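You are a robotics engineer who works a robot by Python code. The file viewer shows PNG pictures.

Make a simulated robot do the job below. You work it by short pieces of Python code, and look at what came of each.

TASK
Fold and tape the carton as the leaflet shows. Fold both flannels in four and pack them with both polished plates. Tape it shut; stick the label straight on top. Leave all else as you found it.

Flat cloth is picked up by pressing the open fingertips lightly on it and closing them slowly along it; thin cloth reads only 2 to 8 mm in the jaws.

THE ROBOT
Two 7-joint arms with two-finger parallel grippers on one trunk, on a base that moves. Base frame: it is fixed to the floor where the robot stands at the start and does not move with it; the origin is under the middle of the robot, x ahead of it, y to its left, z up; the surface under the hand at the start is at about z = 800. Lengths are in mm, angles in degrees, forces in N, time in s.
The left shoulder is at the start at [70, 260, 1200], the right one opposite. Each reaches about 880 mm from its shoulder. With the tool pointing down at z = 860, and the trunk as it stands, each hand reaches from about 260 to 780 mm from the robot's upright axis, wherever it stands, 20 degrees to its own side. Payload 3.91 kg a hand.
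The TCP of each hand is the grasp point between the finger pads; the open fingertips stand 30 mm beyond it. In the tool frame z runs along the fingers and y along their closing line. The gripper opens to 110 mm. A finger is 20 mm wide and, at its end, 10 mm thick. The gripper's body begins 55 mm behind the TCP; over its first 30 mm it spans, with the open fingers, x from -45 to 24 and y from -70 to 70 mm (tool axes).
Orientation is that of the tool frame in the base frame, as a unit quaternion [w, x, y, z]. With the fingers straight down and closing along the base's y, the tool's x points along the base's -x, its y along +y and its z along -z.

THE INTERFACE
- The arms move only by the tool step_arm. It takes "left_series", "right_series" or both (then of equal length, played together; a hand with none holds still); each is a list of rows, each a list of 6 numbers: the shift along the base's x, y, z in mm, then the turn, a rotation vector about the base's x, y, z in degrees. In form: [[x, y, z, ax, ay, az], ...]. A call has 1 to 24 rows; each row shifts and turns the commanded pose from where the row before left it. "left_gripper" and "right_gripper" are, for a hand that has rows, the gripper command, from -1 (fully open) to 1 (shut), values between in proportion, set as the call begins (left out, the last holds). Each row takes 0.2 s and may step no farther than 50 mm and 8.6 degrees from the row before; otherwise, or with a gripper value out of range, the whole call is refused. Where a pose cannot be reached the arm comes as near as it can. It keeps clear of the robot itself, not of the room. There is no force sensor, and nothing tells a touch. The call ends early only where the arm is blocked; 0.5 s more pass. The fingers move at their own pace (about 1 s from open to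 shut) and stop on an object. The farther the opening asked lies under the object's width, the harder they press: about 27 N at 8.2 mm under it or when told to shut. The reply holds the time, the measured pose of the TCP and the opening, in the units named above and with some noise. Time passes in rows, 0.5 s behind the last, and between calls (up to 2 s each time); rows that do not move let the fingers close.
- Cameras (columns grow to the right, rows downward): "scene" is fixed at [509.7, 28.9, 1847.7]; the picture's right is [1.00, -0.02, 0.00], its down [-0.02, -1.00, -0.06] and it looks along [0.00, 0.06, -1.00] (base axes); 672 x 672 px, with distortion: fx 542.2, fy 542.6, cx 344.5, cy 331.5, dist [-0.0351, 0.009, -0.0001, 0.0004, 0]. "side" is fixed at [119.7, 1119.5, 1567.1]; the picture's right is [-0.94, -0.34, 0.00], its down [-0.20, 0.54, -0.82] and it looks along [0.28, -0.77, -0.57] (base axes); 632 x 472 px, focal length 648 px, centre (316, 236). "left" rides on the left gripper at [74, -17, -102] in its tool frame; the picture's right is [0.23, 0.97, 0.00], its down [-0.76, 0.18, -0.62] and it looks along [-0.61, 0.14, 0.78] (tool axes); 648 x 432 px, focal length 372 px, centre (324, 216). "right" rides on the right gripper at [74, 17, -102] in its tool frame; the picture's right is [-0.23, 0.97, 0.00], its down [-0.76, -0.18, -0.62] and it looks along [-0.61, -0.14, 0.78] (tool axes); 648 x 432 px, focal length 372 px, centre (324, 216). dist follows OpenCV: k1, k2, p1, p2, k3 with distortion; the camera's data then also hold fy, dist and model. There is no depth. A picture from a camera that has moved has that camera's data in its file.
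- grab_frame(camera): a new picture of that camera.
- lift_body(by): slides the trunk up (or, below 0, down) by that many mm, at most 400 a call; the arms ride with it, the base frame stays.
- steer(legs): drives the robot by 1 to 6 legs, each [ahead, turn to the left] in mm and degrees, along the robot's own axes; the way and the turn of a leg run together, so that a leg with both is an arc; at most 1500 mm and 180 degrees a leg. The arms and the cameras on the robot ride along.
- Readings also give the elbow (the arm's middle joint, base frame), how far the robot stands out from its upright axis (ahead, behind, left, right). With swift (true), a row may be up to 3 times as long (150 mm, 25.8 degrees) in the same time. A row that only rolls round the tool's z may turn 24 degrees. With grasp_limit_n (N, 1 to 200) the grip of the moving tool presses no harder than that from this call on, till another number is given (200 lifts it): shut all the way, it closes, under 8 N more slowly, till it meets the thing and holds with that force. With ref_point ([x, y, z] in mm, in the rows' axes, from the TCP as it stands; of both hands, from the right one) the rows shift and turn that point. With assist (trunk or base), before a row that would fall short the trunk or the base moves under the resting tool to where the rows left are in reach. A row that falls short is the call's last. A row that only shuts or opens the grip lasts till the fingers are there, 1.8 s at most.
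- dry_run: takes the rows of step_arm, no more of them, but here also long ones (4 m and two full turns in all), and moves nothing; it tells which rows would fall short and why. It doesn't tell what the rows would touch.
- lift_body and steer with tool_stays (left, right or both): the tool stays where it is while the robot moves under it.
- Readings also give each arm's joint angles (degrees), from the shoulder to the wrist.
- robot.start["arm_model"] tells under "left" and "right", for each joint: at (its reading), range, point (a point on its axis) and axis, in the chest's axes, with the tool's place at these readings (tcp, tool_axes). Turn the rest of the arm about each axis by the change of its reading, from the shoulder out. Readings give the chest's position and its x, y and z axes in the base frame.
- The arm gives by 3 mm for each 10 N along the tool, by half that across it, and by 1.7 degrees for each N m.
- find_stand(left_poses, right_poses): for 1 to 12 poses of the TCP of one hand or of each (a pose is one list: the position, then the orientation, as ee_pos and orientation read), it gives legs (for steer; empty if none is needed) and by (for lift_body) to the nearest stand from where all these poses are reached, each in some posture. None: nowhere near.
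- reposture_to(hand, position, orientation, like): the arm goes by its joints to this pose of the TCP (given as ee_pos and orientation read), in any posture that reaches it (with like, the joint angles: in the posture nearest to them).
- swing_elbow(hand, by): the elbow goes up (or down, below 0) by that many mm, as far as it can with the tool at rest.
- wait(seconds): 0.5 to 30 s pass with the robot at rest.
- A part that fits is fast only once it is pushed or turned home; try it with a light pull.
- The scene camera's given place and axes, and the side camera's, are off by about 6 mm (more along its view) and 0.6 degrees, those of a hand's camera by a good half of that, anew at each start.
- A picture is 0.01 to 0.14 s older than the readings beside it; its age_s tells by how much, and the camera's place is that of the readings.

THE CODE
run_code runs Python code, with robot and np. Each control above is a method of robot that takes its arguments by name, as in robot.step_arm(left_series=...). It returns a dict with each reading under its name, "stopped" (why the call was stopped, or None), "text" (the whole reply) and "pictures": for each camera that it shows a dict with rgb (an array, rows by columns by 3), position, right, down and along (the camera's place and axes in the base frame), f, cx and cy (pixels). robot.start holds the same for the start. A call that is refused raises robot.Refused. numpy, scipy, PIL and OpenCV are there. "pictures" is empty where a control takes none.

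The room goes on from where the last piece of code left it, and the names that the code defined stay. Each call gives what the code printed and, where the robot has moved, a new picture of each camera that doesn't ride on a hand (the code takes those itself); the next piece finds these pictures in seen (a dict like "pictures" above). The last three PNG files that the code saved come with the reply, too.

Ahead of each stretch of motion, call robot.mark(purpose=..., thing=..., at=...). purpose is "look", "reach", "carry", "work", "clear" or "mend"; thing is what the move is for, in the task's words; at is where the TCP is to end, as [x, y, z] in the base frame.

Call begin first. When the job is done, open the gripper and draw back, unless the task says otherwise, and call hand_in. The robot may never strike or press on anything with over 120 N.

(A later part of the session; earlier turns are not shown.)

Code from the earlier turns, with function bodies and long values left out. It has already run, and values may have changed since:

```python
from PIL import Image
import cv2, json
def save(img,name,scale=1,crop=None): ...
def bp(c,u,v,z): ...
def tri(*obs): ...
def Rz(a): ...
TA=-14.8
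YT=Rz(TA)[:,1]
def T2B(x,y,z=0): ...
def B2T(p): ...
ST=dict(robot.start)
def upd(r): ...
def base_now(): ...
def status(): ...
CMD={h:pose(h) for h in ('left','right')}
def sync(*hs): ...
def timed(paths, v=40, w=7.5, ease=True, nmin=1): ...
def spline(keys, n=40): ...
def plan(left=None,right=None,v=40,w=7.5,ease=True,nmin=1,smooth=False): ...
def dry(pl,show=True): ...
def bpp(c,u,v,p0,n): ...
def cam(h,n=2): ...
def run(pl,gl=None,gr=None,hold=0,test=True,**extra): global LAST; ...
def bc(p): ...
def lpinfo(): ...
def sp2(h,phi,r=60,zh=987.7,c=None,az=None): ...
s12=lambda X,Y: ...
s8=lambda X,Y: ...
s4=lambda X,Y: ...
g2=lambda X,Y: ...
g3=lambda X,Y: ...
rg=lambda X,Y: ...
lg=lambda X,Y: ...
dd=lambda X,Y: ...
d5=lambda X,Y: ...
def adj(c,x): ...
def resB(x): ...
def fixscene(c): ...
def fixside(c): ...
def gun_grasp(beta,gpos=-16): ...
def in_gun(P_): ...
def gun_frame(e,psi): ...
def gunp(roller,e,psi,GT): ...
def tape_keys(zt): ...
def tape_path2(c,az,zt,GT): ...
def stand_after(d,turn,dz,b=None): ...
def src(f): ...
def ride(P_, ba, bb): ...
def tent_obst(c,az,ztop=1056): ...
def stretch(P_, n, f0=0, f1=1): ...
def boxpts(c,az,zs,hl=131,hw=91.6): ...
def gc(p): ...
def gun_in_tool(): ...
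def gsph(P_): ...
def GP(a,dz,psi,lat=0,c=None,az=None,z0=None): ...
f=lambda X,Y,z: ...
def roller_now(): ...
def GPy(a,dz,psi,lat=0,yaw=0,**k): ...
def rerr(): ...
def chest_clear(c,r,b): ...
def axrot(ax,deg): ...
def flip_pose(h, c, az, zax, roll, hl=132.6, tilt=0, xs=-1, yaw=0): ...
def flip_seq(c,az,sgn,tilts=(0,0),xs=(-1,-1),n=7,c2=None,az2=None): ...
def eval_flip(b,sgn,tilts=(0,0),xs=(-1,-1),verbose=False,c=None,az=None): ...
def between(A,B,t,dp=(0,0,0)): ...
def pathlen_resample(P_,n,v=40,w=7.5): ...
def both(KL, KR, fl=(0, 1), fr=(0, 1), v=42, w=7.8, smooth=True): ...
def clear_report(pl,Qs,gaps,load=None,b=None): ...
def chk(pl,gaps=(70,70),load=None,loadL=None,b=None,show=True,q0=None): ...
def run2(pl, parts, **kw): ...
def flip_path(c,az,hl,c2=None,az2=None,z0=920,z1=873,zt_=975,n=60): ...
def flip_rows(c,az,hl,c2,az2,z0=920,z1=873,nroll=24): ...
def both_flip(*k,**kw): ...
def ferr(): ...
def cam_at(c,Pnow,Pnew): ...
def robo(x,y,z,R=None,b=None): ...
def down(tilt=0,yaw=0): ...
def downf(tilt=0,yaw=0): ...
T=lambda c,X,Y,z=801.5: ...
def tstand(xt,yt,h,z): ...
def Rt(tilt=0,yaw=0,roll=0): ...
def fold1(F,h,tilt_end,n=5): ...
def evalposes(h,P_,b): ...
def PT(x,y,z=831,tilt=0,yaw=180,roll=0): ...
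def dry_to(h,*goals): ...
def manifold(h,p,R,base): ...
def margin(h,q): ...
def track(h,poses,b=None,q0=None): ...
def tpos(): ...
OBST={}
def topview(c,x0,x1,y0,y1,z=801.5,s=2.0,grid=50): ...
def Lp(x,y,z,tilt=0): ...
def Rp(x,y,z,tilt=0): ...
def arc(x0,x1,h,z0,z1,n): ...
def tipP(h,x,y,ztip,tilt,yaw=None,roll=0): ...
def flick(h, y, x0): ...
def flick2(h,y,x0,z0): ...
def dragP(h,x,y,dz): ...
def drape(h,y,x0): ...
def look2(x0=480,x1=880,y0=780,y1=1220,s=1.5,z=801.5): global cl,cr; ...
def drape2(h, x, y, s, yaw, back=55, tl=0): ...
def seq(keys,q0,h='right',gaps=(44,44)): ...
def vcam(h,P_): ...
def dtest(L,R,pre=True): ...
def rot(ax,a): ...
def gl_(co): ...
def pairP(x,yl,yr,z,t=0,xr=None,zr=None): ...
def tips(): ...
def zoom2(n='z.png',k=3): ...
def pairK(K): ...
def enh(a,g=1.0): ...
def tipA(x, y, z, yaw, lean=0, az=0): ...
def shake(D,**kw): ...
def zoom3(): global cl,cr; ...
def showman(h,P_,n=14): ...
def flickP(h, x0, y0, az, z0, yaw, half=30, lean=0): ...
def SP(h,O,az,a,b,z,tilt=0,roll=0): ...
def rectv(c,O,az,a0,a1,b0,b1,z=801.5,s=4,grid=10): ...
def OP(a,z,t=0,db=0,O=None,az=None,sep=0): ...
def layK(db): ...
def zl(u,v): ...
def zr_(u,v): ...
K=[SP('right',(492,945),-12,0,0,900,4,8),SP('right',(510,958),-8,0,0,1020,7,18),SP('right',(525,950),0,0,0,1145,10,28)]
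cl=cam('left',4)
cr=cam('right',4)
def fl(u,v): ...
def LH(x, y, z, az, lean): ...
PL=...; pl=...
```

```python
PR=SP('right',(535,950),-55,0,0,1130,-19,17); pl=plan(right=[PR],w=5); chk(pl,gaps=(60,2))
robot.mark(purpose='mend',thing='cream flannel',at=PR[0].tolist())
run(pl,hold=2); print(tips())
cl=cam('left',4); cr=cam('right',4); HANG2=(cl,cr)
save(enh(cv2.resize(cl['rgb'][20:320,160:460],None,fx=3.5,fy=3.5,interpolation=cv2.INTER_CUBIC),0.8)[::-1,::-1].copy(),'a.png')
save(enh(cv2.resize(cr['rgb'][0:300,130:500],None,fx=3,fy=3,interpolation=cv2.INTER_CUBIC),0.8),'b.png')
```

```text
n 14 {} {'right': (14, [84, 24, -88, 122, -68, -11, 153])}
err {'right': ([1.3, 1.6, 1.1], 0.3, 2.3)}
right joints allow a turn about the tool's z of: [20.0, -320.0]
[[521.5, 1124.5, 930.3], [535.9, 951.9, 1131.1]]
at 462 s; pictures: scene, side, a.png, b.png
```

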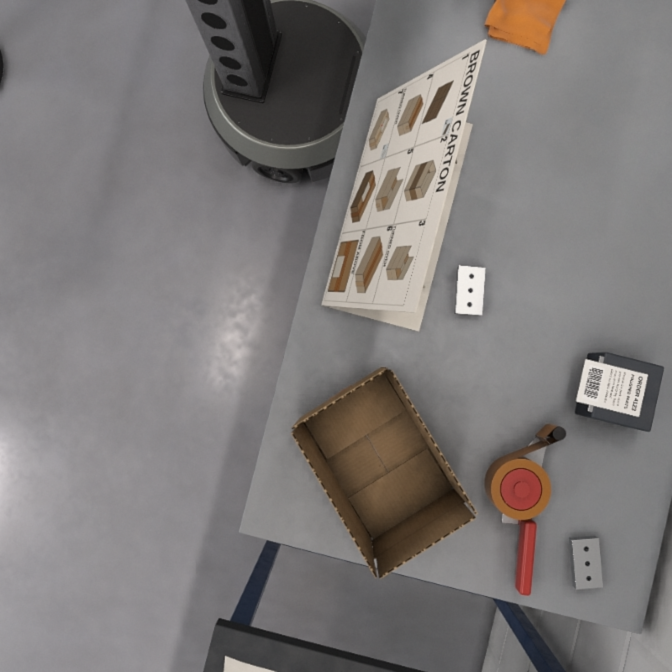

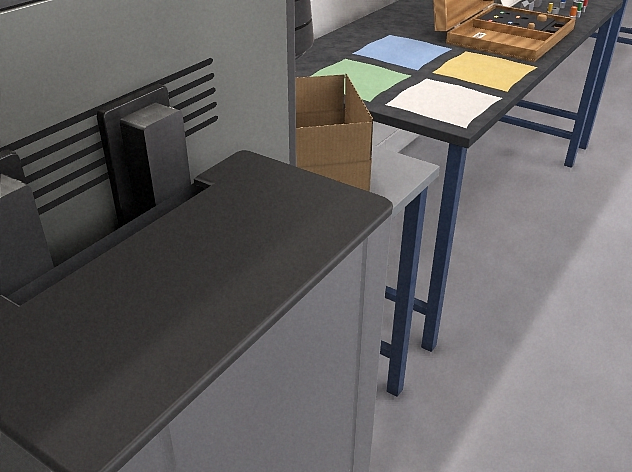

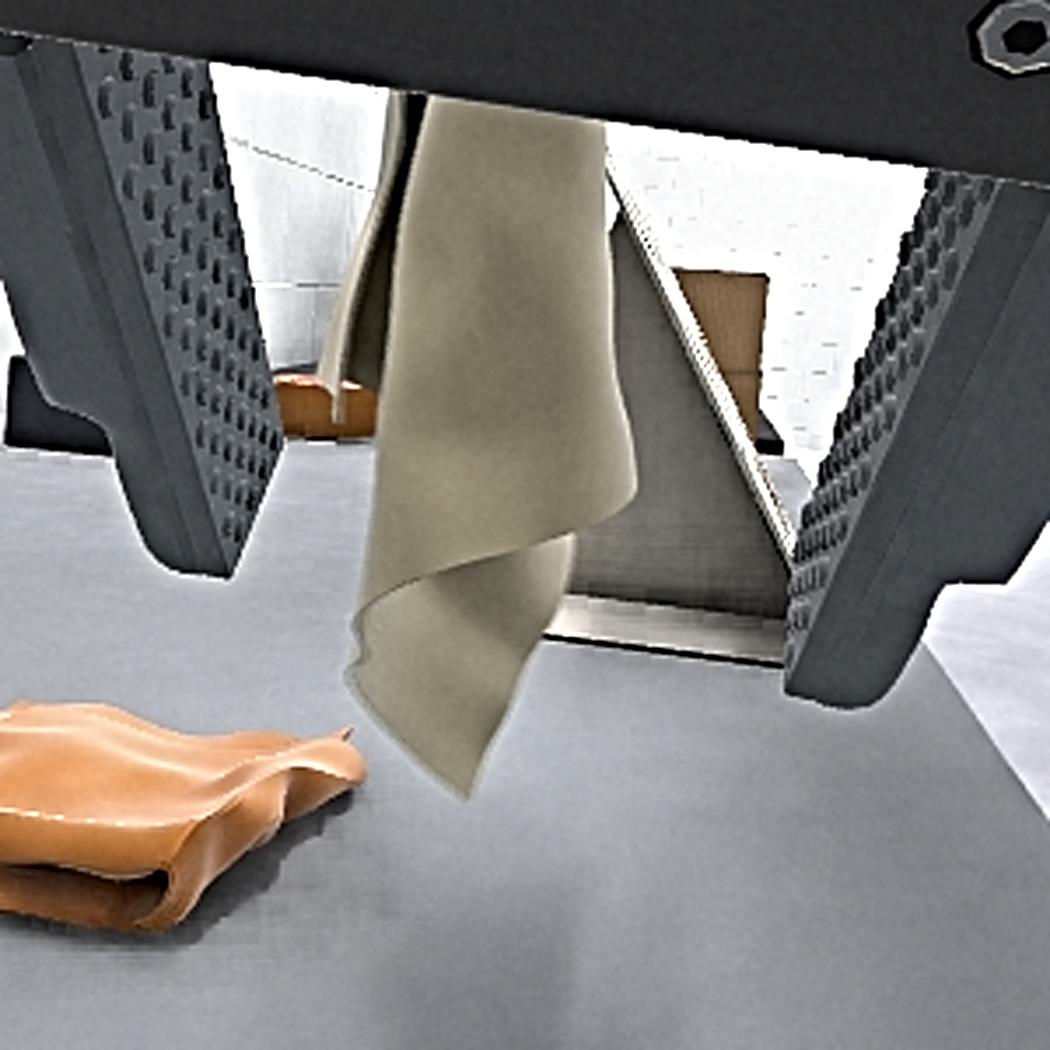

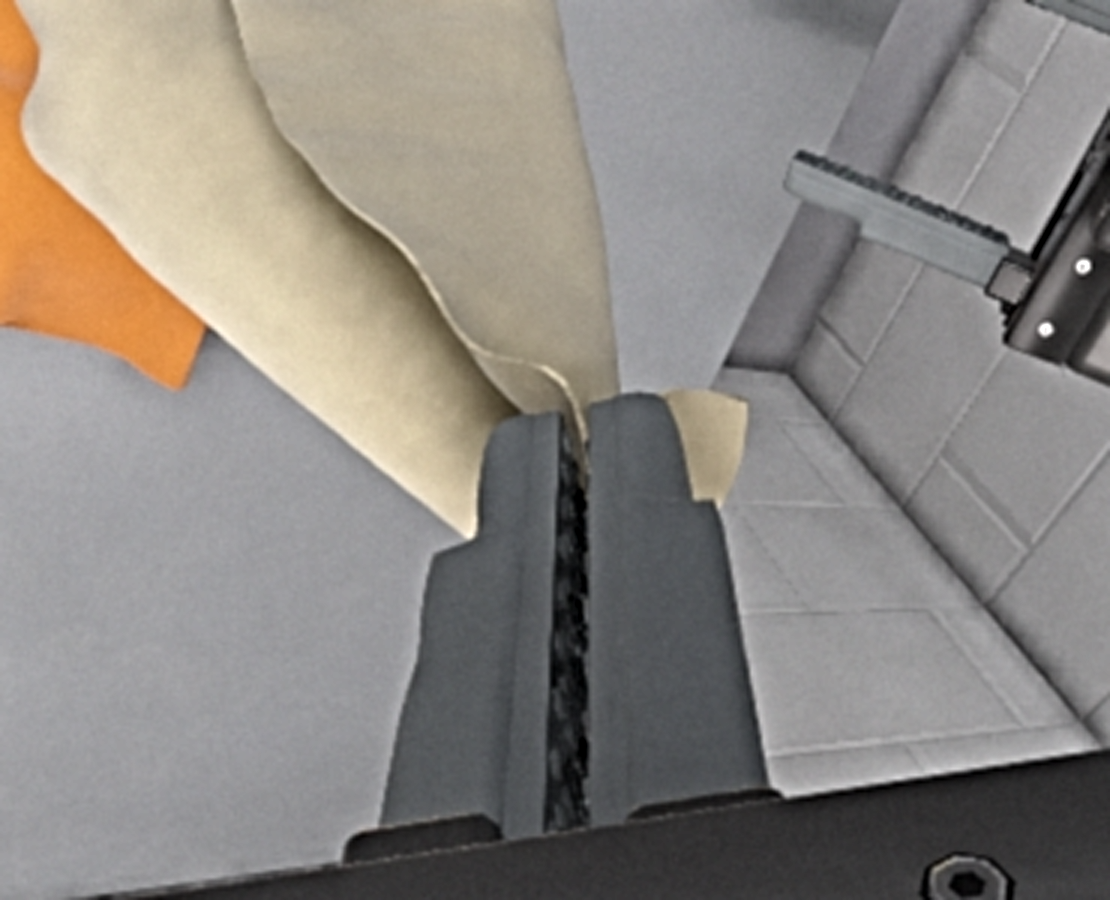

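```python
def fl2(u,v): return (160+(1050-u)/3.5,20+(1050-v)/3.5)
for nm,uv in dict(D=(338,420),B=(466,798)).items():
    print(nm,[B2T(bpp(cl,*fl2(*uv),T2B(0,y,0),YT)).round().tolist() for y in (940,960,980,1000)])
PL=LH(590,1075,930,-92,72); pl=plan(left=[PL],v=30,w=6); chk(pl,gaps=(44,2))
robot.mark(purpose='mend',thing='cream flannel',at=PL[0].tolist())
run(pl,gl=50); print(tips())
cl=cam('left',4); HANG3=cl
save(enh(cv2.resize(cl['rgb'][20:320,160:460],None,fx=3.5,fy=3.5,interpolation=cv2.INTER_CUBIC),0.8)[::-1,::-1].copy(),'a.png')
```

```text
D [[592.0, 940.0, 922.0], [586.0, 960.0, 924.0], [581.0, 980.0, 927.0], [576.0, 1000.0, 929.0]]
B [[550.0, 940.0, 826.0], [547.0, 960.0, 835.0], [544.0, 980.0, 843.0], [542.0, 1000.0, 851.0]]
n 6 {} {'left': (36, [52, 34, -103, 69, -5, 45, 41])}
err {'left': ([0.6, -0.6, 0.6], 0.2, 50.4)}
left joints allow a turn about the tool's z of: [250.0, -180.0]
[[590.7, 1074.6, 930.5], [535.4, 951.9, 1130.9]]
at 464 s; pictures: scene, side, a.png
```

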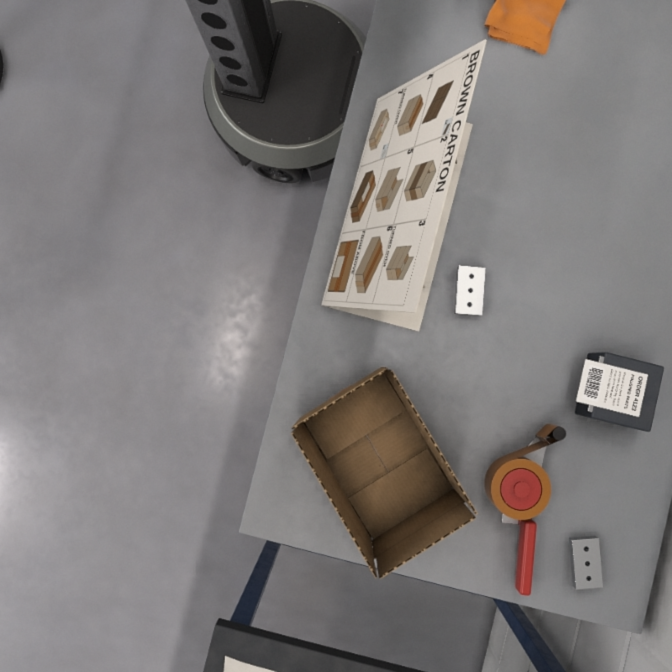

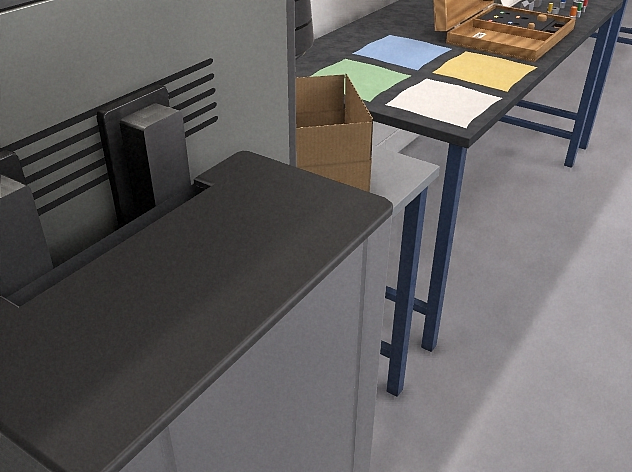

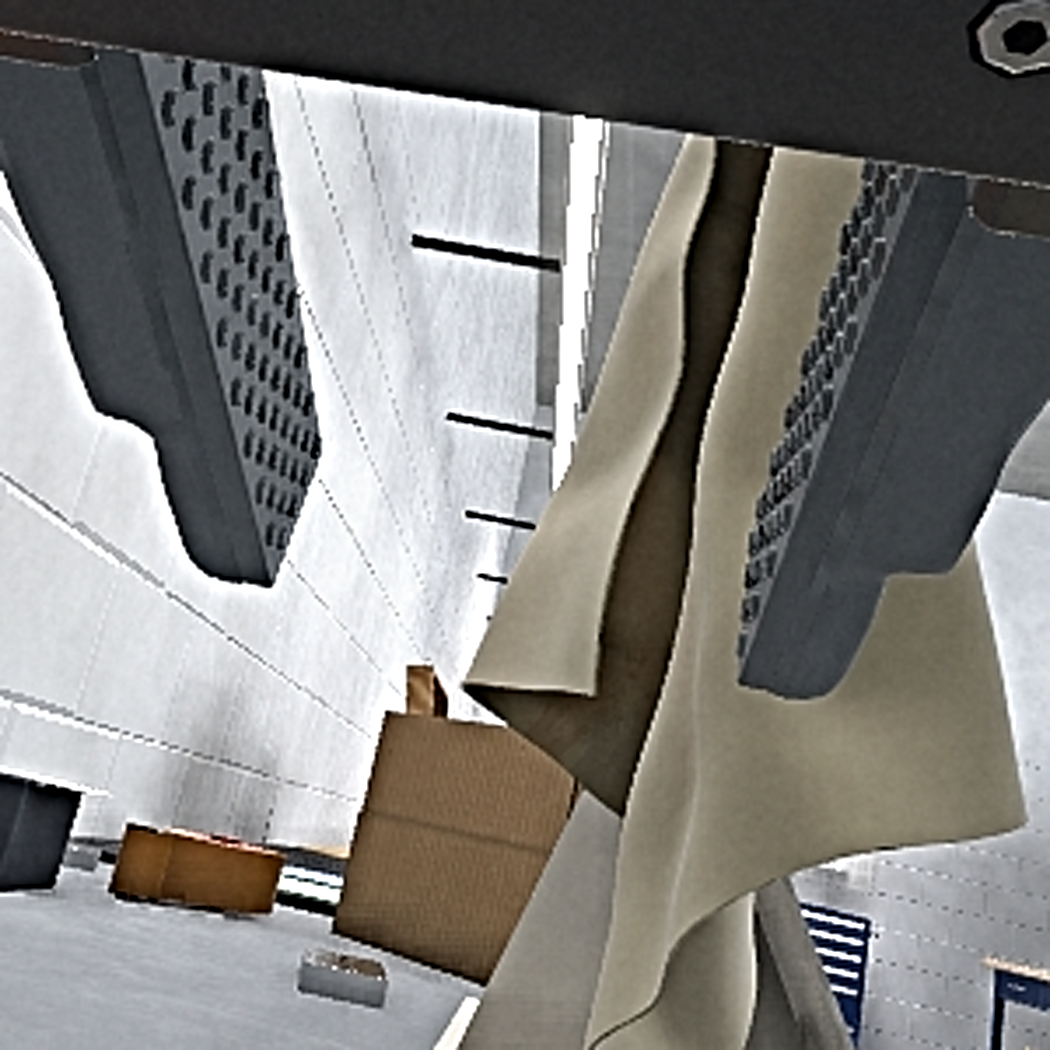

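```python
c2=HANG2[0]; c3=HANG3
for nm,a_,b_ in (('D',(338,421),(596,695)),('fold',(315,372),(462,686)),('near',(636,490),(1026,820))):
    p,e=tri((c2,*fl2(*a_)),(c3,*fl2(*b_))); print(nm,B2T(p).round(1),e)
def curve3(ca,pa,cb,pb):
    pb=np.array(pb,float); t=np.linspace(0,len(pb)-1,200); dense=np.stack([np.interp(t,np.arange(len(pb)),pb[:,k]) for k in (0,1)],1); out=[]
    for a_ in pa:
        best=min((tri((ca,*a_),(cb,*b_)) for b_ in dense),key=lambda r:r[1][0]); out.append((B2T(best[0]).round(0).tolist(),best[1][0]))
    return out
print('edge',curve3(c2,[fl2(*p) for p in [(342,380),(348,330),(365,270),(388,200),(402,130)]],c3,[fl2(*p) for p in [(596,695),(600,640),(615,550),(640,480),(675,400),(685,330),(685,270),(712,180),(715,140)]]))
print('body',curve3(c2,[fl2(*p) for p in [(370,540),(380,420),(386,330),(398,240),(415,160)]],c3,[fl2(*p) for p in [(600,960),(625,815),(655,720),(685,600),(697,480),(715,390),(745,290),(772,150)]]))
```

```text
D [577.2 993.6 927.7] [0.6, 0.6]
fold [605.1 917.  932. ] [0.2, 0.2]
near [ 510.8 1009.2  921.5] [0.8, 0.8]
edge [([578.0, 991.0, 937.0], 0.1), ([578.0, 989.0, 948.0], 0.1), ([577.0, 982.0, 962.0], 0.1), ([574.0, 977.0, 978.0], 0.1), ([572.0, 978.0, 994.0], 0.0)]
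body [([569.0, 992.0, 903.0], 0.0), ([566.0, 1001.0, 930.0], 0.0), ([566.0, 1005.0, 950.0], 0.1), ([566.0, 997.0, 968.0], 0.1), ([565.0, 992.0, 986.0], 0.0)]
at 464 s; pictures: none, as the robot has not moved
```

```python
def LD(d,lat=0,dz=0):
    az=-82; le=72; dv=np.array([np.cos(np.radians(az))*np.sin(np.radians(le)),np.sin(np.radians(az))*np.sin(np.radians(le)),-np.cos(np.radians(le))])
    p=np.array([578,990,941.+dz])+d*dv+(11.5+lat)*np.array([0.99,0.139,0]); return LH(*p,az,le)
pl=plan(left=[LD(-45),LD(-14)],v=20,w=5,smooth=True); chk(pl,gaps=(26,2))
robot.mark(purpose='mend',thing='cream flannel',at=LD(22)[0].tolist())
run(pl,gl=26,grasp_limit_n=200); print(tips())
cl=cam('left',4)
save(enh(cv2.resize(cl['rgb'][20:320,160:460],None,fx=3.5,fy=3.5,interpolation=cv2.INTER_CUBIC),0.8)[::-1,::-1].copy(),'a.png')
```

```text
n 6 {} {'left': (45, [48, 33, -97, 82, -2, 24, 45])}
err {'left': ([0.6, -1.3, 0.4], 0.4, 26.2)}
left joints allow a turn about the tool's z of: [240.0, -170.0]
[[588.4, 1003.7, 945.5], [535.6, 951.7, 1131.0]]
at 466 s; pictures: scene, side, a.png
```

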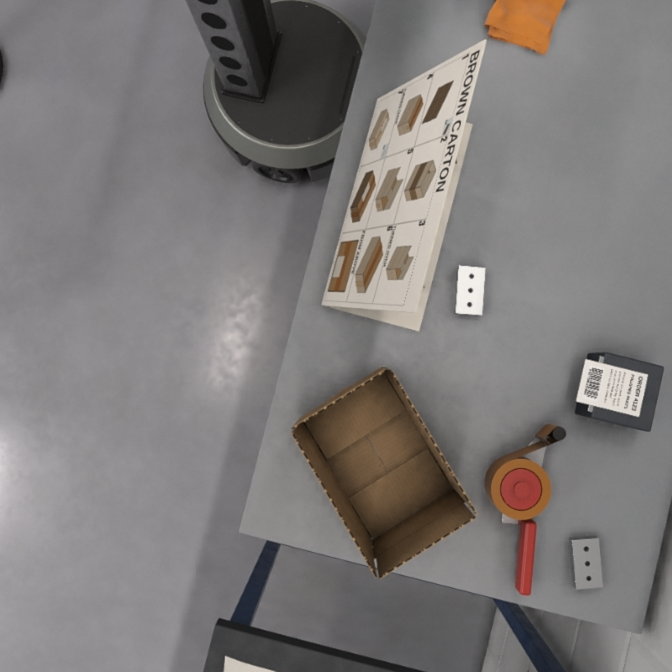

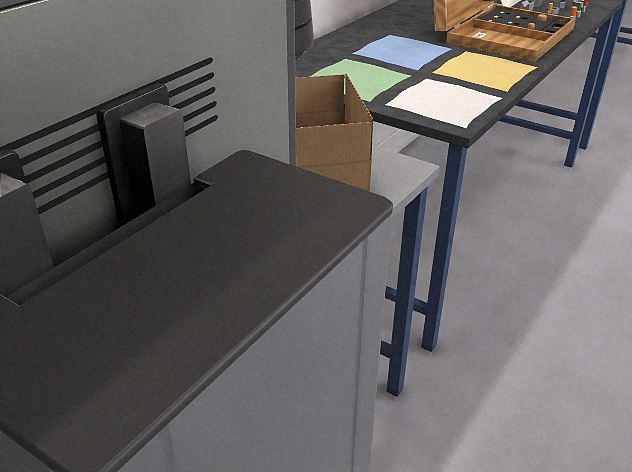

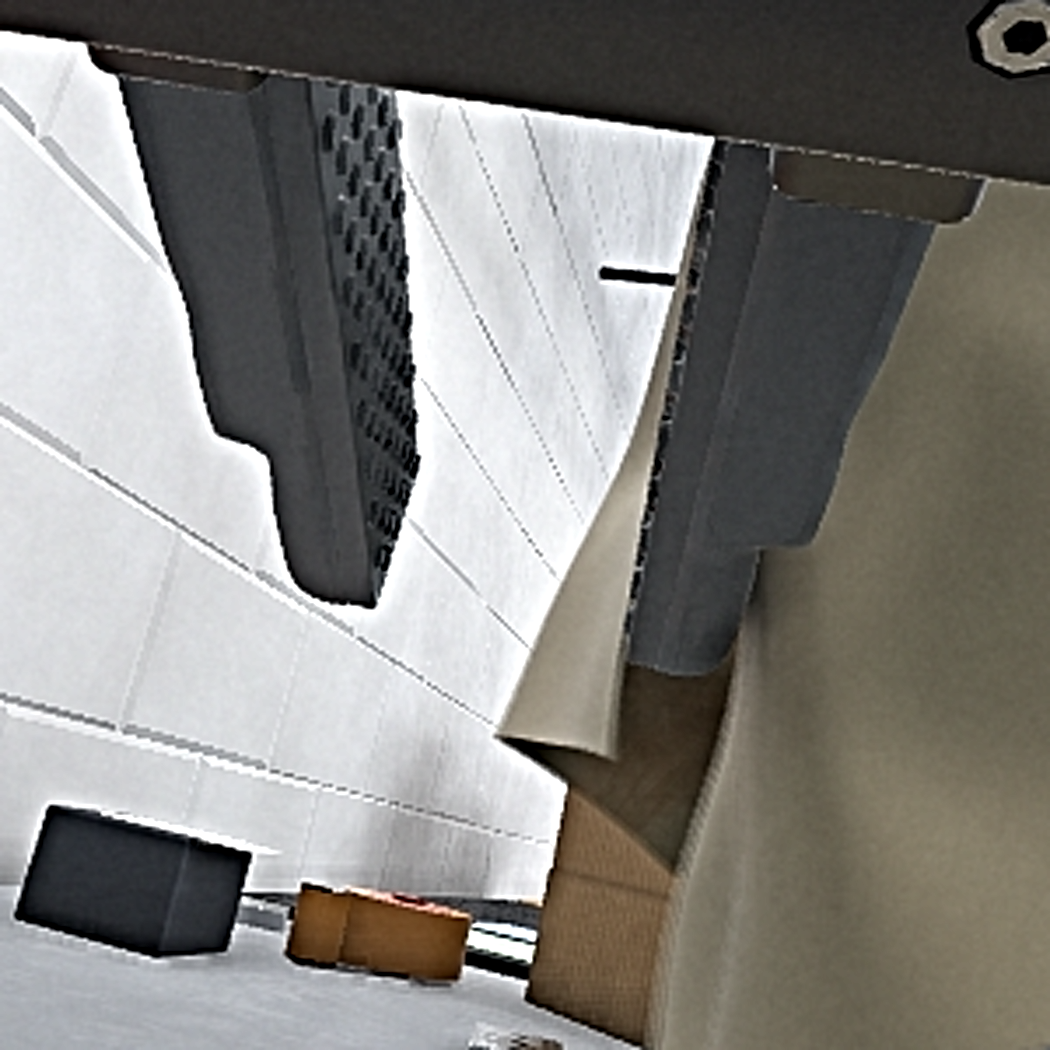

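```python
pl={'left':[LD(-9,-3),LD(0,-3.5),LD(9,-2.5),LD(17,-1),LD(23,0)]}
robot.mark(purpose='mend',thing='cream flannel',at=LD(23)[0].tolist())
run(pl); print(tips())
cl=cam('left',3)
save(enh(cv2.resize(cl['rgb'][20:320,160:460],None,fx=3.5,fy=3.5,interpolation=cv2.INTER_CUBIC),0.8)[::-1,::-1].copy(),'a.png')
```

```text
err {'left': ([0.6, -1.4, 0.2], 0.4, 26.2)}
left joints allow a turn about the tool's z of: [240.0, -180.0]
[[593.2, 968.8, 934.0], [535.8, 951.3, 1130.8]]
at 467 s; pictures: scene, side, a.png
```

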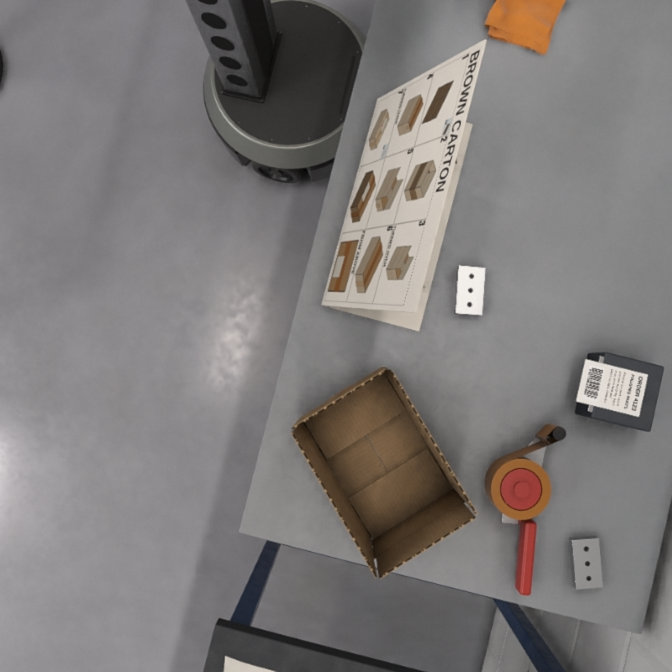

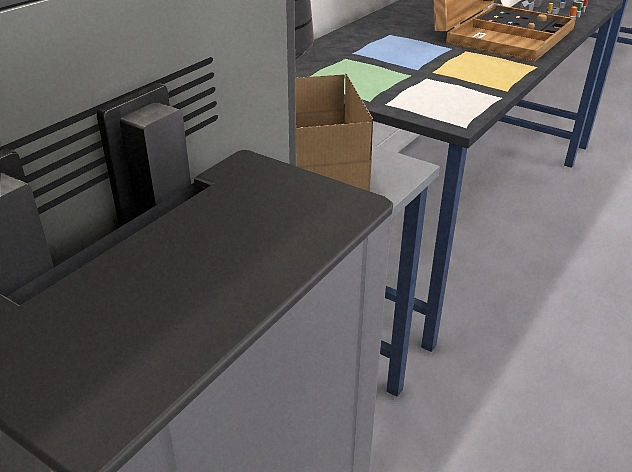

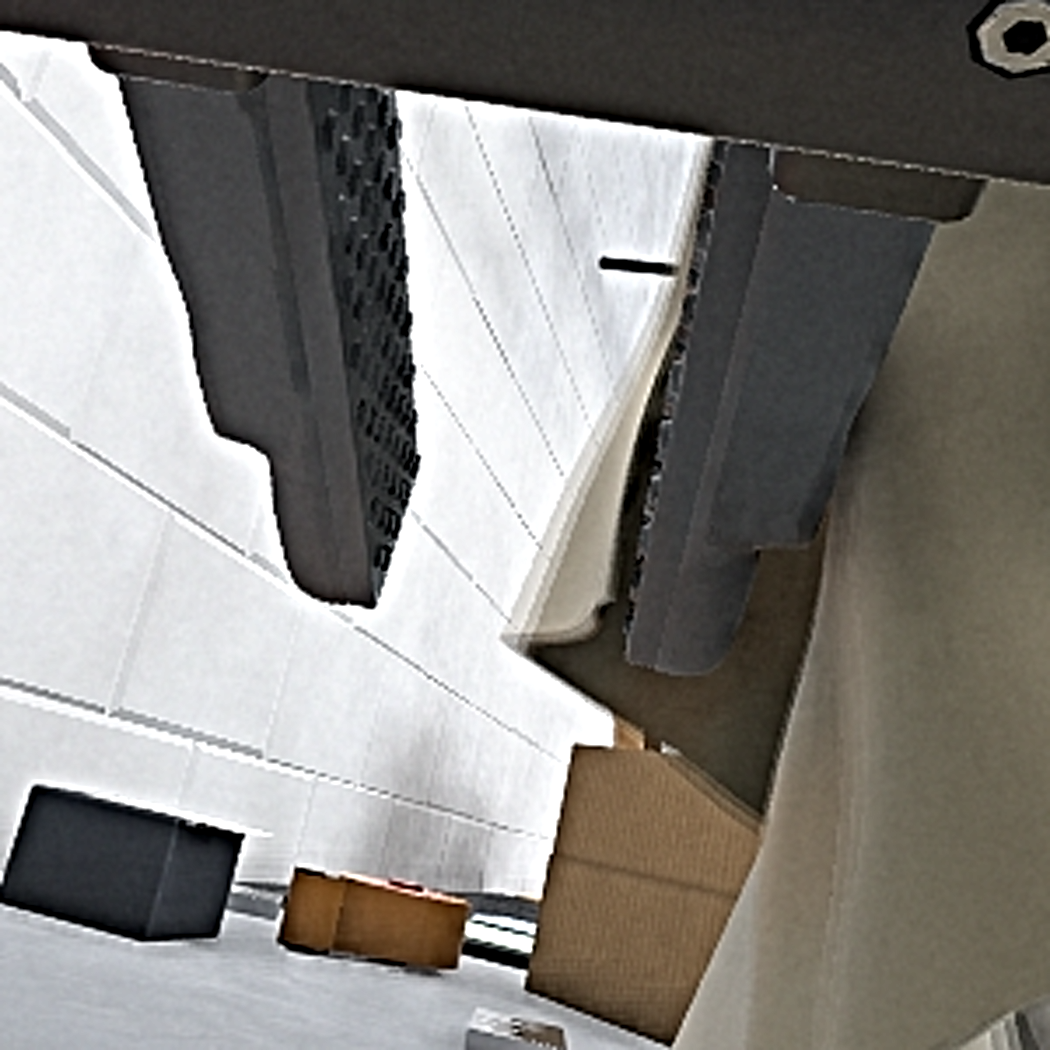

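```python
robot.mark(purpose='mend',thing='cream flannel',at=CMD['left'][0].tolist())
run({'left':[CMD['left']]},gl=0,test=False,grasp_limit_n=14)
cl=cam('left',2)
save(enh(cv2.resize(cl['rgb'][20:320,160:460],None,fx=3.5,fy=3.5,interpolation=cv2.INTER_CUBIC),0.8)[::-1,::-1].copy(),'a.png')
print(ST['left_finger_gap'],ST['right_finger_gap'])
```

```text
err {'left': ([0.7, -0.7, 0.2], 0.5, 1.7)}
left joints allow a turn about the tool's z of: [240.0, -180.0]
1.7 2.3
at 469 s; pictures: scene, side, a.png
```

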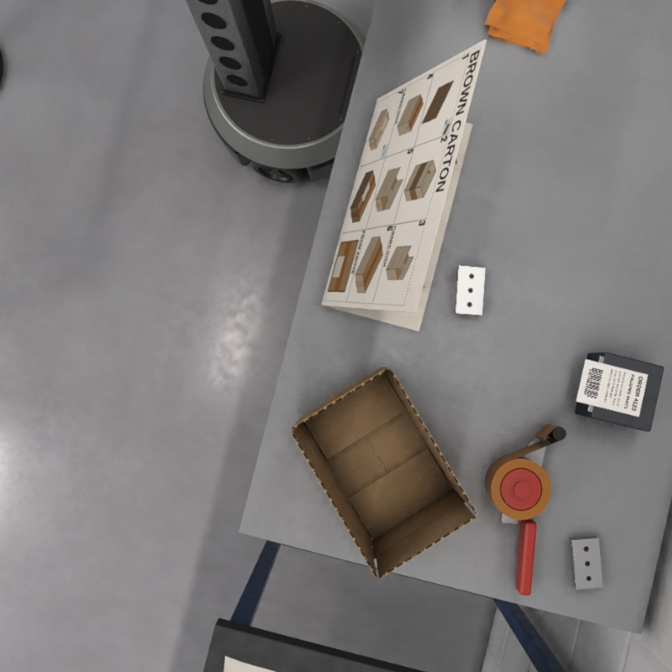

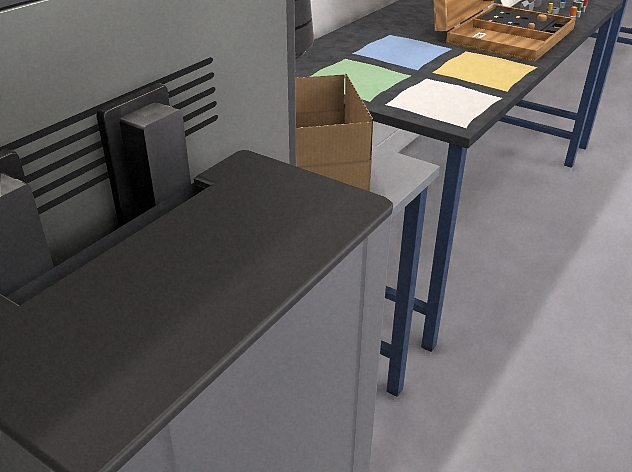

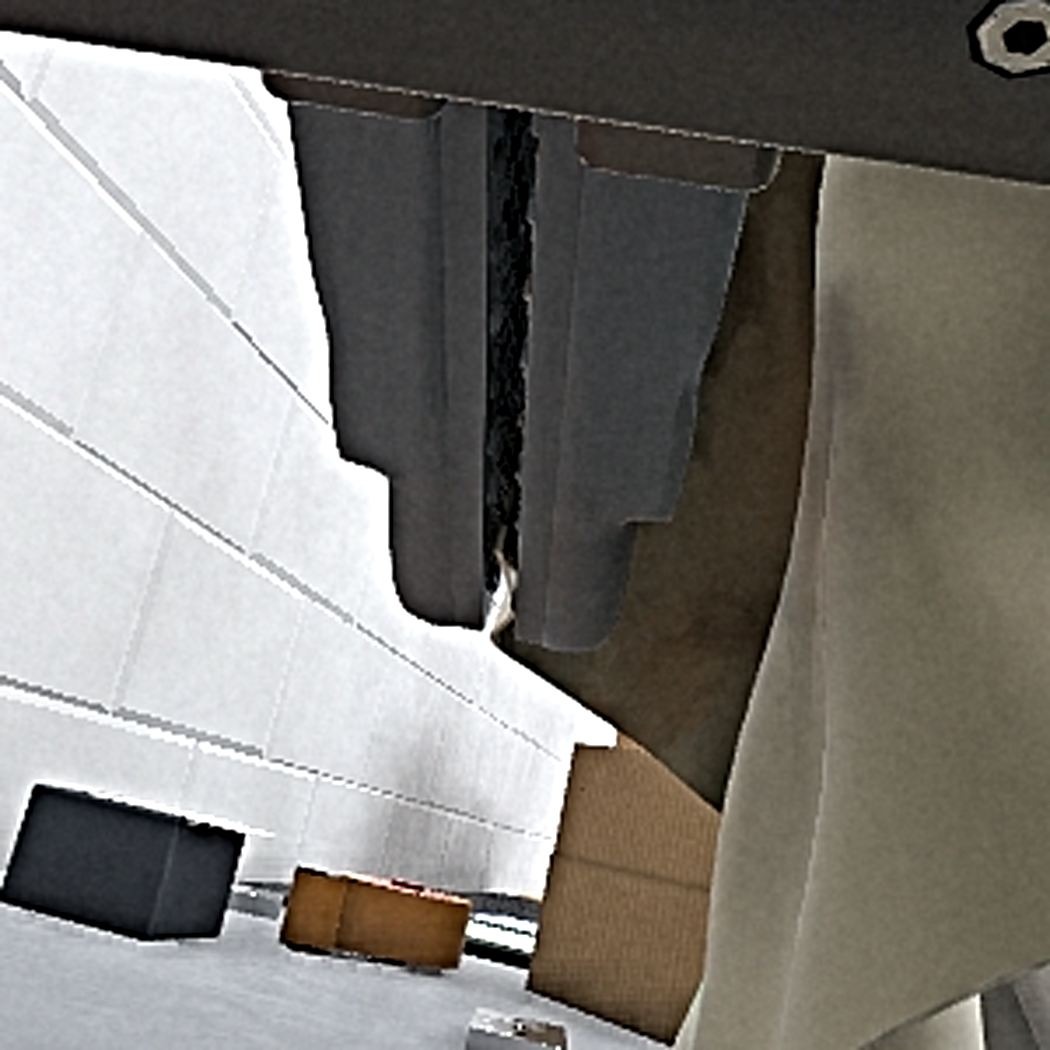

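```python
KR=[SP('right',(533,935),-38,0,0,1118,-12,17),SP('right',(530,912),-18,0,0,1090,-4,16),SP('right',(528,900),0,0,0,1055,0,15)]
KL=[LH(585,1020,945,-85,55),LH(558,1085,995,-88,28),LH(528,1118,1084,-90,3)]
pl=plan(left=KL,right=KR,v=22,w=5.5,smooth=True); chk(pl,gaps=(2,2)); print(dry(pl,False)['text'][:300])
tp=lambda P_: B2T(P_[0]+30*P_[1][:,2])
print([round(float(np.linalg.norm(tp(a)-tp(b_)))) for a,b_ in zip(pl['left'],pl['right'])])
```

```text
n 15 {} {'left': (13, [95, 23, -108, 121, -71, -4, 96]), 'right': (13, [83, 24, -98, 117, -68, -12, 91])}
every row is in reach
[206, 205, 202, 200, 199, 198, 197, 198, 199, 200, 201, 205, 210, 216, 220]
at 469 s; pictures: scene, side
```

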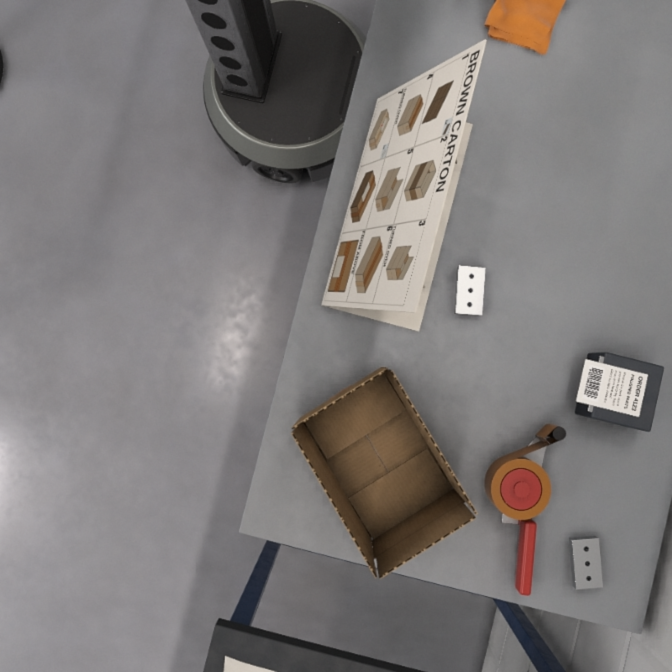

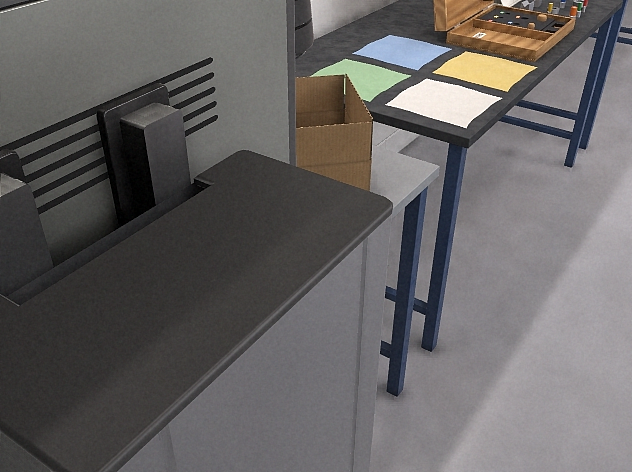

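```python
robot.mark(purpose='mend',thing='cream flannel',at=KL[-1][0].tolist())
run(pl,hold=2); print(tips())
cl=cam('left',3); cr=cam('right',3)
Image.fromarray(np.hstack([enh(c['rgb'],0.5) for c in (cl,cr)])).save('h.png')
```

```text
err {'left': ([1.1, -0.5, -0.1], 0.4, 1.7), 'right': ([1.2, 1.3, 1.1], 0.5, 2.3)}
left joints allow a turn about the tool's z of: [270.0, -70.0]
right joints allow a turn about the tool's z of: [80.0, -270.0]
[[529.3, 1118.0, 1083.9], [528.8, 901.5, 1056.1]]
at 473 s; pictures: scene, side, h.png
```

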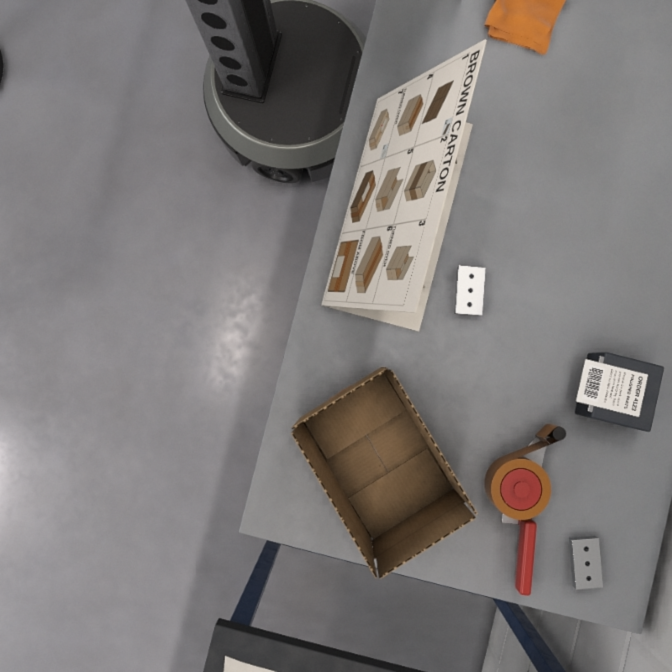

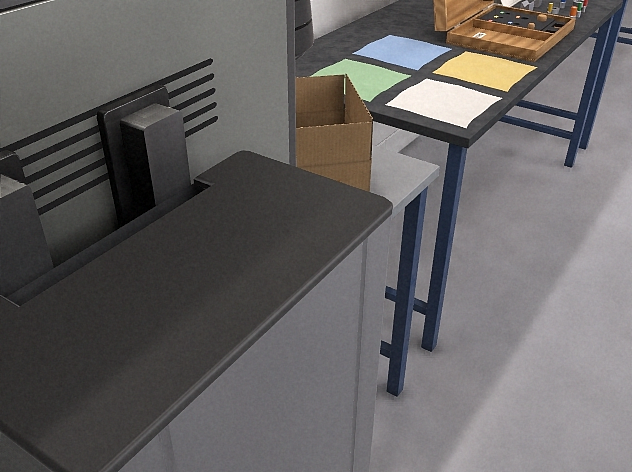

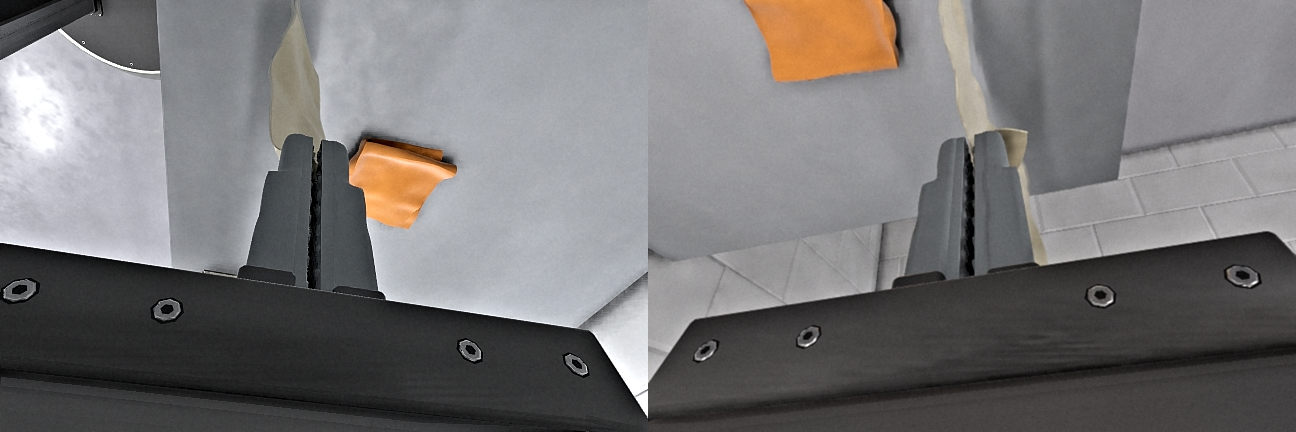

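```python
print(robot.start['arm_model']['right']['range'],robot.start['arm_model']['left']['range'])
b_=base_now()
qlow={'left':[59,1,-115,75,-40,-20,60],'right':[57,17,-105,80,-50,-25,55]}
def evalpair(C,az,rl,rr):
    u=np.array([np.cos(np.radians(az)),np.sin(np.radians(az))])
    P0=(SP('left',C,0,0,52,850,0,-8),SP('right',C,0,0,-52,850,0,8)); P1=(SP('left',C,az,0,52,803,0,rl),SP('right',C,az,0,-52,803,0,rr))
    Pm=(SP('left',C,az/2,0,52,840,0,-8),SP('right',C,az/2,0,-52,840,0,8))
    p=timed({'left':[P0[0],Pm[0],P1[0]],'right':[P0[1],Pm[1],P1[1]]}); print(C,az,rl,rr,end=' '); chk(p,gaps=(44,44),q0=qlow)
for C in ((570,975),(570,1020)):
    for az,rl,rr in ((90,0,10),(70,0,10),(-70,-10,0),(-90,-10,0)): evalpair(C,az,rl,rr)
```

```text
[[-66.0, 170.0], [-23.0, 147.0], [-147.0, 147.0], [2.0, 144.0], [-84.0, 84.0], [-115.0, 115.0], [-172.0, 172.0]] [[-66.0, 170.0], [-23.0, 147.0], [-147.0, 147.0], [2.0, 144.0], [-84.0, 84.0], [-115.0, 115.0], [-172.0, 172.0]]
(570, 975) 90 0 10 n 14 {'ikerrr': (-11, 13), 'pair': (-44, 13), 'Ltable': (-1, 13), 'Rtable': (4, 13)} {'left': (16, [49, -2, -91, 61, -68, -36, 146]), 'right': (0, [60, -22, -147, 19, -48, 35, -25])}
(570, 975) 70 0 10 n 11 {'pair': (-19, 10), 'Ltable': (-1, 10), 'Rtable': (-1, 10)} {'left': (18, [52, 0, -96, 65, -66, -32, 130]), 'right': (4, [60, -19, -140, 19, -49, 32, -11])}
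(570, 975) -70 -10 0 n 11 {'pair': (-21, 10), 'Ltable': (-1, 10), 'Rtable': (-1, 10)} {'left': (0, [61, -19, -147, 22, -43, 35, -4]), 'right': (15, [47, 2, -88, 65, -69, -38, 125])}
(570, 975) -90 -10 0 n 14 {'ikerrl': (-14, 13), 'pair': (-44, 13), 'Ltable': (5, 13), 'Rtable': (-1, 13)} {'left': (0, [61, -22, -147, 21, -47, 34, -23]), 'right': (13, [45, -1, -82, 62, -71, -42, 142])}
(570, 1020) 90 0 10 n 14 {'ikerrr': (-28, 13), 'pair': (-40, 13), 'Ltable': (-1, 13), 'Rtable': (9, 13)} {'left': (16, [50, 5, -92, 69, -68, -35, 148]), 'right': (0, [64, -22, -147, 29, -42, 31, -15])}
(570, 1020) 70 0 10 n 11 {'ikerrr': (-10, 10), 'pair': (-21, 10), 'Ltable': (-1, 10), 'Rtable': (3, 10)} {'left': (19, [53, 7, -98, 72, -65, -31, 130]), 'right': (0, [61, -22, -147, 22, -43, 34, 0])}
(570, 1020) -70 -10 0 n 11 {'pair': (-7, 10), 'Ltable': (-1, 10), 'Rtable': (-1, 10)} {'left': (9, [65, -10, -138, 36, -45, 25, -7]), 'right': (16, [47, -5, -86, 56, -68, -39, 123])}
(570, 1020) -90 -10 0 n 14 {'ikerrl': (-2, 13), 'pair': (-36, 13), 'Ltable': (0, 13), 'Rtable': (-1, 13)} {'left': (0, [60, -19, -147, 19, -48, 36, -29]), 'right': (15, [44, -8, -80, 52, -69, -44, 138])}
at 473 s; pictures: none, as the robot has not moved
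```

```python
b_=base_now(); bB=stand_after(-100,0,0)
def evalpair2(C,az,b,rl,rr,sep=108):
    h=b[2]-TA; Cb=B2T(np.array([b[0],b[1],0]))[:2]; C0=Cb+480*np.array([np.cos(np.radians(h)),np.sin(np.radians(h))])
    Ps=[(SP('left',c,a,0,sep/2,z,0,r1),SP('right',c,a,0,-sep/2,z,0,r2)) for c,a,z,r1,r2 in ((C0,h,850,-8,8),(C,(az+h)/2,840,-8,8),(C,az,803,rl,rr))]
    p=timed({'left':[k[0] for k in Ps],'right':[k[1] for k in Ps]}); print(C,az,round(h),rl,rr,end=' '); chk(p,gaps=(44,44),q0=qlow,b=b)
for az,turn in ((65,20),(65,28),(60,20),(55,15),(55,22)):
    for rl,rr in ((-8,8),(-14,6)): evalpair2((505,1080),az,stand_after(0,turn,0,bB),rl,rr)
def HF(Cs,az,a,zl,t,dz=28,sep=227): return SP('left',Cs,az,a,sep/2,zl,t,-3),SP('right',Cs,az,a,-sep/2,zl-dz,t,15)
start={h:ride(CMD[h],bB,b_) for h in CMD}
print({h:tp(start[h]).round() for h in start})
for az in (-25,-35):
    Cs=(505,1080)
    K=[HF(Cs,az,-75,1062,0),HF(Cs,az,-60,1030,0),HF(Cs,az,10,965,0),HF(Cs,az,80,915,3),HF(Cs,az,60,890,8),HF(Cs,az,10,850,20,15),HF(Cs,az,-35,818,30,2)]
    p=timed({'left':spline([start['left']]+[k[0] for k in K]),'right':spline([start['right']]+[k[1] for k in K])},25,5); print(az,end=' '); chk(p,gaps=(2,2),b=bB)
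```

```text
(505, 1080) 65 20 -8 8 n 7 {'pair': (43, 4), 'Ltable': (-1, 6), 'Rtable': (-1, 6)} {'left': (18, [55, -5, -102, 55, -54, -26, 99]), 'right': (23, [63, 0, -120, 37, -51, 13, 2])}
(505, 1080) 65 20 -14 6 n 8 {'pair': (43, 1), 'Ltable': (-1, 7), 'Rtable': (-1, 7)} {'left': (20, [53, 0, -102, 64, -47, -30, 98]), 'right': (23, [64, 0, -120, 39, -51, 10, 3])}
(505, 1080) 65 28 -8 8 n 8 {'pair': (44, 5), 'Ltable': (-1, 7), 'Rtable': (-1, 7)} {'left': (6, [54, -17, -104, 41, -53, -20, 90]), 'right': (26, [64, 15, -115, 55, -50, 4, 8])}
(505, 1080) 65 28 -14 6 n 8 {'pair': (44, 2), 'Ltable': (-1, 7), 'Rtable': (-1, 7)} {'left': (9, [53, -11, -104, 52, -46, -25, 91]), 'right': (26, [64, 15, -115, 56, -50, 1, 9])}
(505, 1080) 60 20 -8 8 n 7 {'pair': (43, 1), 'Ltable': (-1, 6), 'Rtable': (-1, 6)} {'left': (18, [55, -5, -103, 55, -53, -23, 95]), 'right': (25, [63, 2, -118, 40, -51, 10, 6])}
(505, 1080) 60 20 -14 6 n 7 {'pair': (43, 1), 'Ltable': (-1, 6), 'Rtable': (-1, 6)} {'left': (21, [54, 0, -103, 63, -46, -28, 93]), 'right': (25, [64, 2, -118, 42, -51, 7, 8])}
(505, 1080) 55 15 -8 8 n 7 {'pair': (43, 1), 'Ltable': (-1, 6), 'Rtable': (-1, 6)} {'left': (25, [56, 2, -103, 62, -52, -24, 94]), 'right': (16, [62, -7, -121, 28, -52, 16, 7])}
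(505, 1080) 55 15 -14 6 n 7 {'pair': (43, 1), 'Ltable': (-1, 6), 'Rtable': (-1, 6)} {'left': (27, [55, 6, -103, 69, -45, -28, 92]), 'right': (16, [62, -7, -120, 31, -52, 12, 8])}
(505, 1080) 55 22 -8 8 n 6 {'pair': (44, 3), 'Ltable': (-1, 5), 'Rtable': (-1, 5)} {'left': (15, [56, -8, -105, 51, -52, -20, 88]), 'right': (27, [63, 8, -114, 48, -51, 5, 13])}
(505, 1080) 55 22 -14 6 n 6 {'pair': (44, 1), 'Ltable': (-1, 5), 'Rtable': (-1, 5)} {'left': (17, [55, -2, -105, 60, -45, -23, 87]), 'right': (27, [63, 7, -114, 50, -51, 2, 14])}
{'left': array([ 428., 1117., 1084.]), 'right': array([ 428.,  899., 1055.])}
-25 n 23 {'Ltable': (10, 22), 'Rtable': (8, 22)} {'left': (15, [60, 35, -121, 87, -7, -27, 8]), 'right': (12, [52, -3, -118, 81, -47, -66, 96])}
-35 n 24 {'Ltable': (10, 23), 'Rtable': (8, 23)} {'left': (15, [60, 35, -119, 80, -10, -16, -1]), 'right': (9, [50, -11, -116, 73, -63, -65, 118])}
at 473 s; pictures: none, as the robot has not moved
```

```python
Cs=(505,1080); AZC=-25
def HF(a,zl,ar=None,zr=None,t=0,tr=None,sep=227):
    return SP('left',Cs,AZC,a,sep/2,zl,t,-3),SP('right',Cs,AZC,a if ar is None else ar,-sep/2,zl-31 if zr is None else zr,t if tr is None else tr,15)
robot.mark(purpose='work',thing='cream flannel',at=HF(-85,1056)[1][0].tolist())
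r=upd(robot.steer(legs=[[-100,0]])); sync('left','right'); print(r['stopped']); status(); print(tips())
K=[HF(-92,1066)]
pl=plan(left=[k[0] for k in K],right=[k[1] for k in K],v=20,w=4); chk(pl,gaps=(2,2))
run(pl,hold=3); print(tips())
cl=cam('left',3); cr=cam('right',3)
Image.fromarray(np.hstack([enh(c['rgb'],0.5) for c in (cl,cr)])).save('h.png')
```

```text
None
left [ 700.3  971.3 1114. ] z [-0.01, -0.05, -1.0] x [0.25, 0.97, -0.05] gap 1.7 q [96, 22, -110, 121, -70, -4, 97]
right [ 642.4  753.7 1084.8] z [0.07, 0.25, -0.97] x [-0.26, -0.93, -0.26] gap 2.3 q [83, 24, -98, 117, -68, -12, 91]
base [254.5, 940.0, -14.4, 1422.9] t 475.1
[[429.0, 1116.6, 1084.0], [428.6, 900.6, 1055.8]]
n 8 {} {'left': (15, [97, 36, -115, 113, -66, -1, 50]), 'right': (11, [80, 1, -102, 116, -73, -25, 137])}
err {'left': ([-0.1, -0.3, -0.4], 0.1, 1.7), 'right': ([0.6, -0.1, -0.2], 0.2, 2.3)}
left joints allow a turn about the tool's z of: [220.0, -120.0]
right joints allow a turn about the tool's z of: [30.0, -320.0]
[[469.6, 1221.5, 1065.6], [374.2, 1016.1, 1034.8]]
at 478 s; pictures: scene, side, h.png
```

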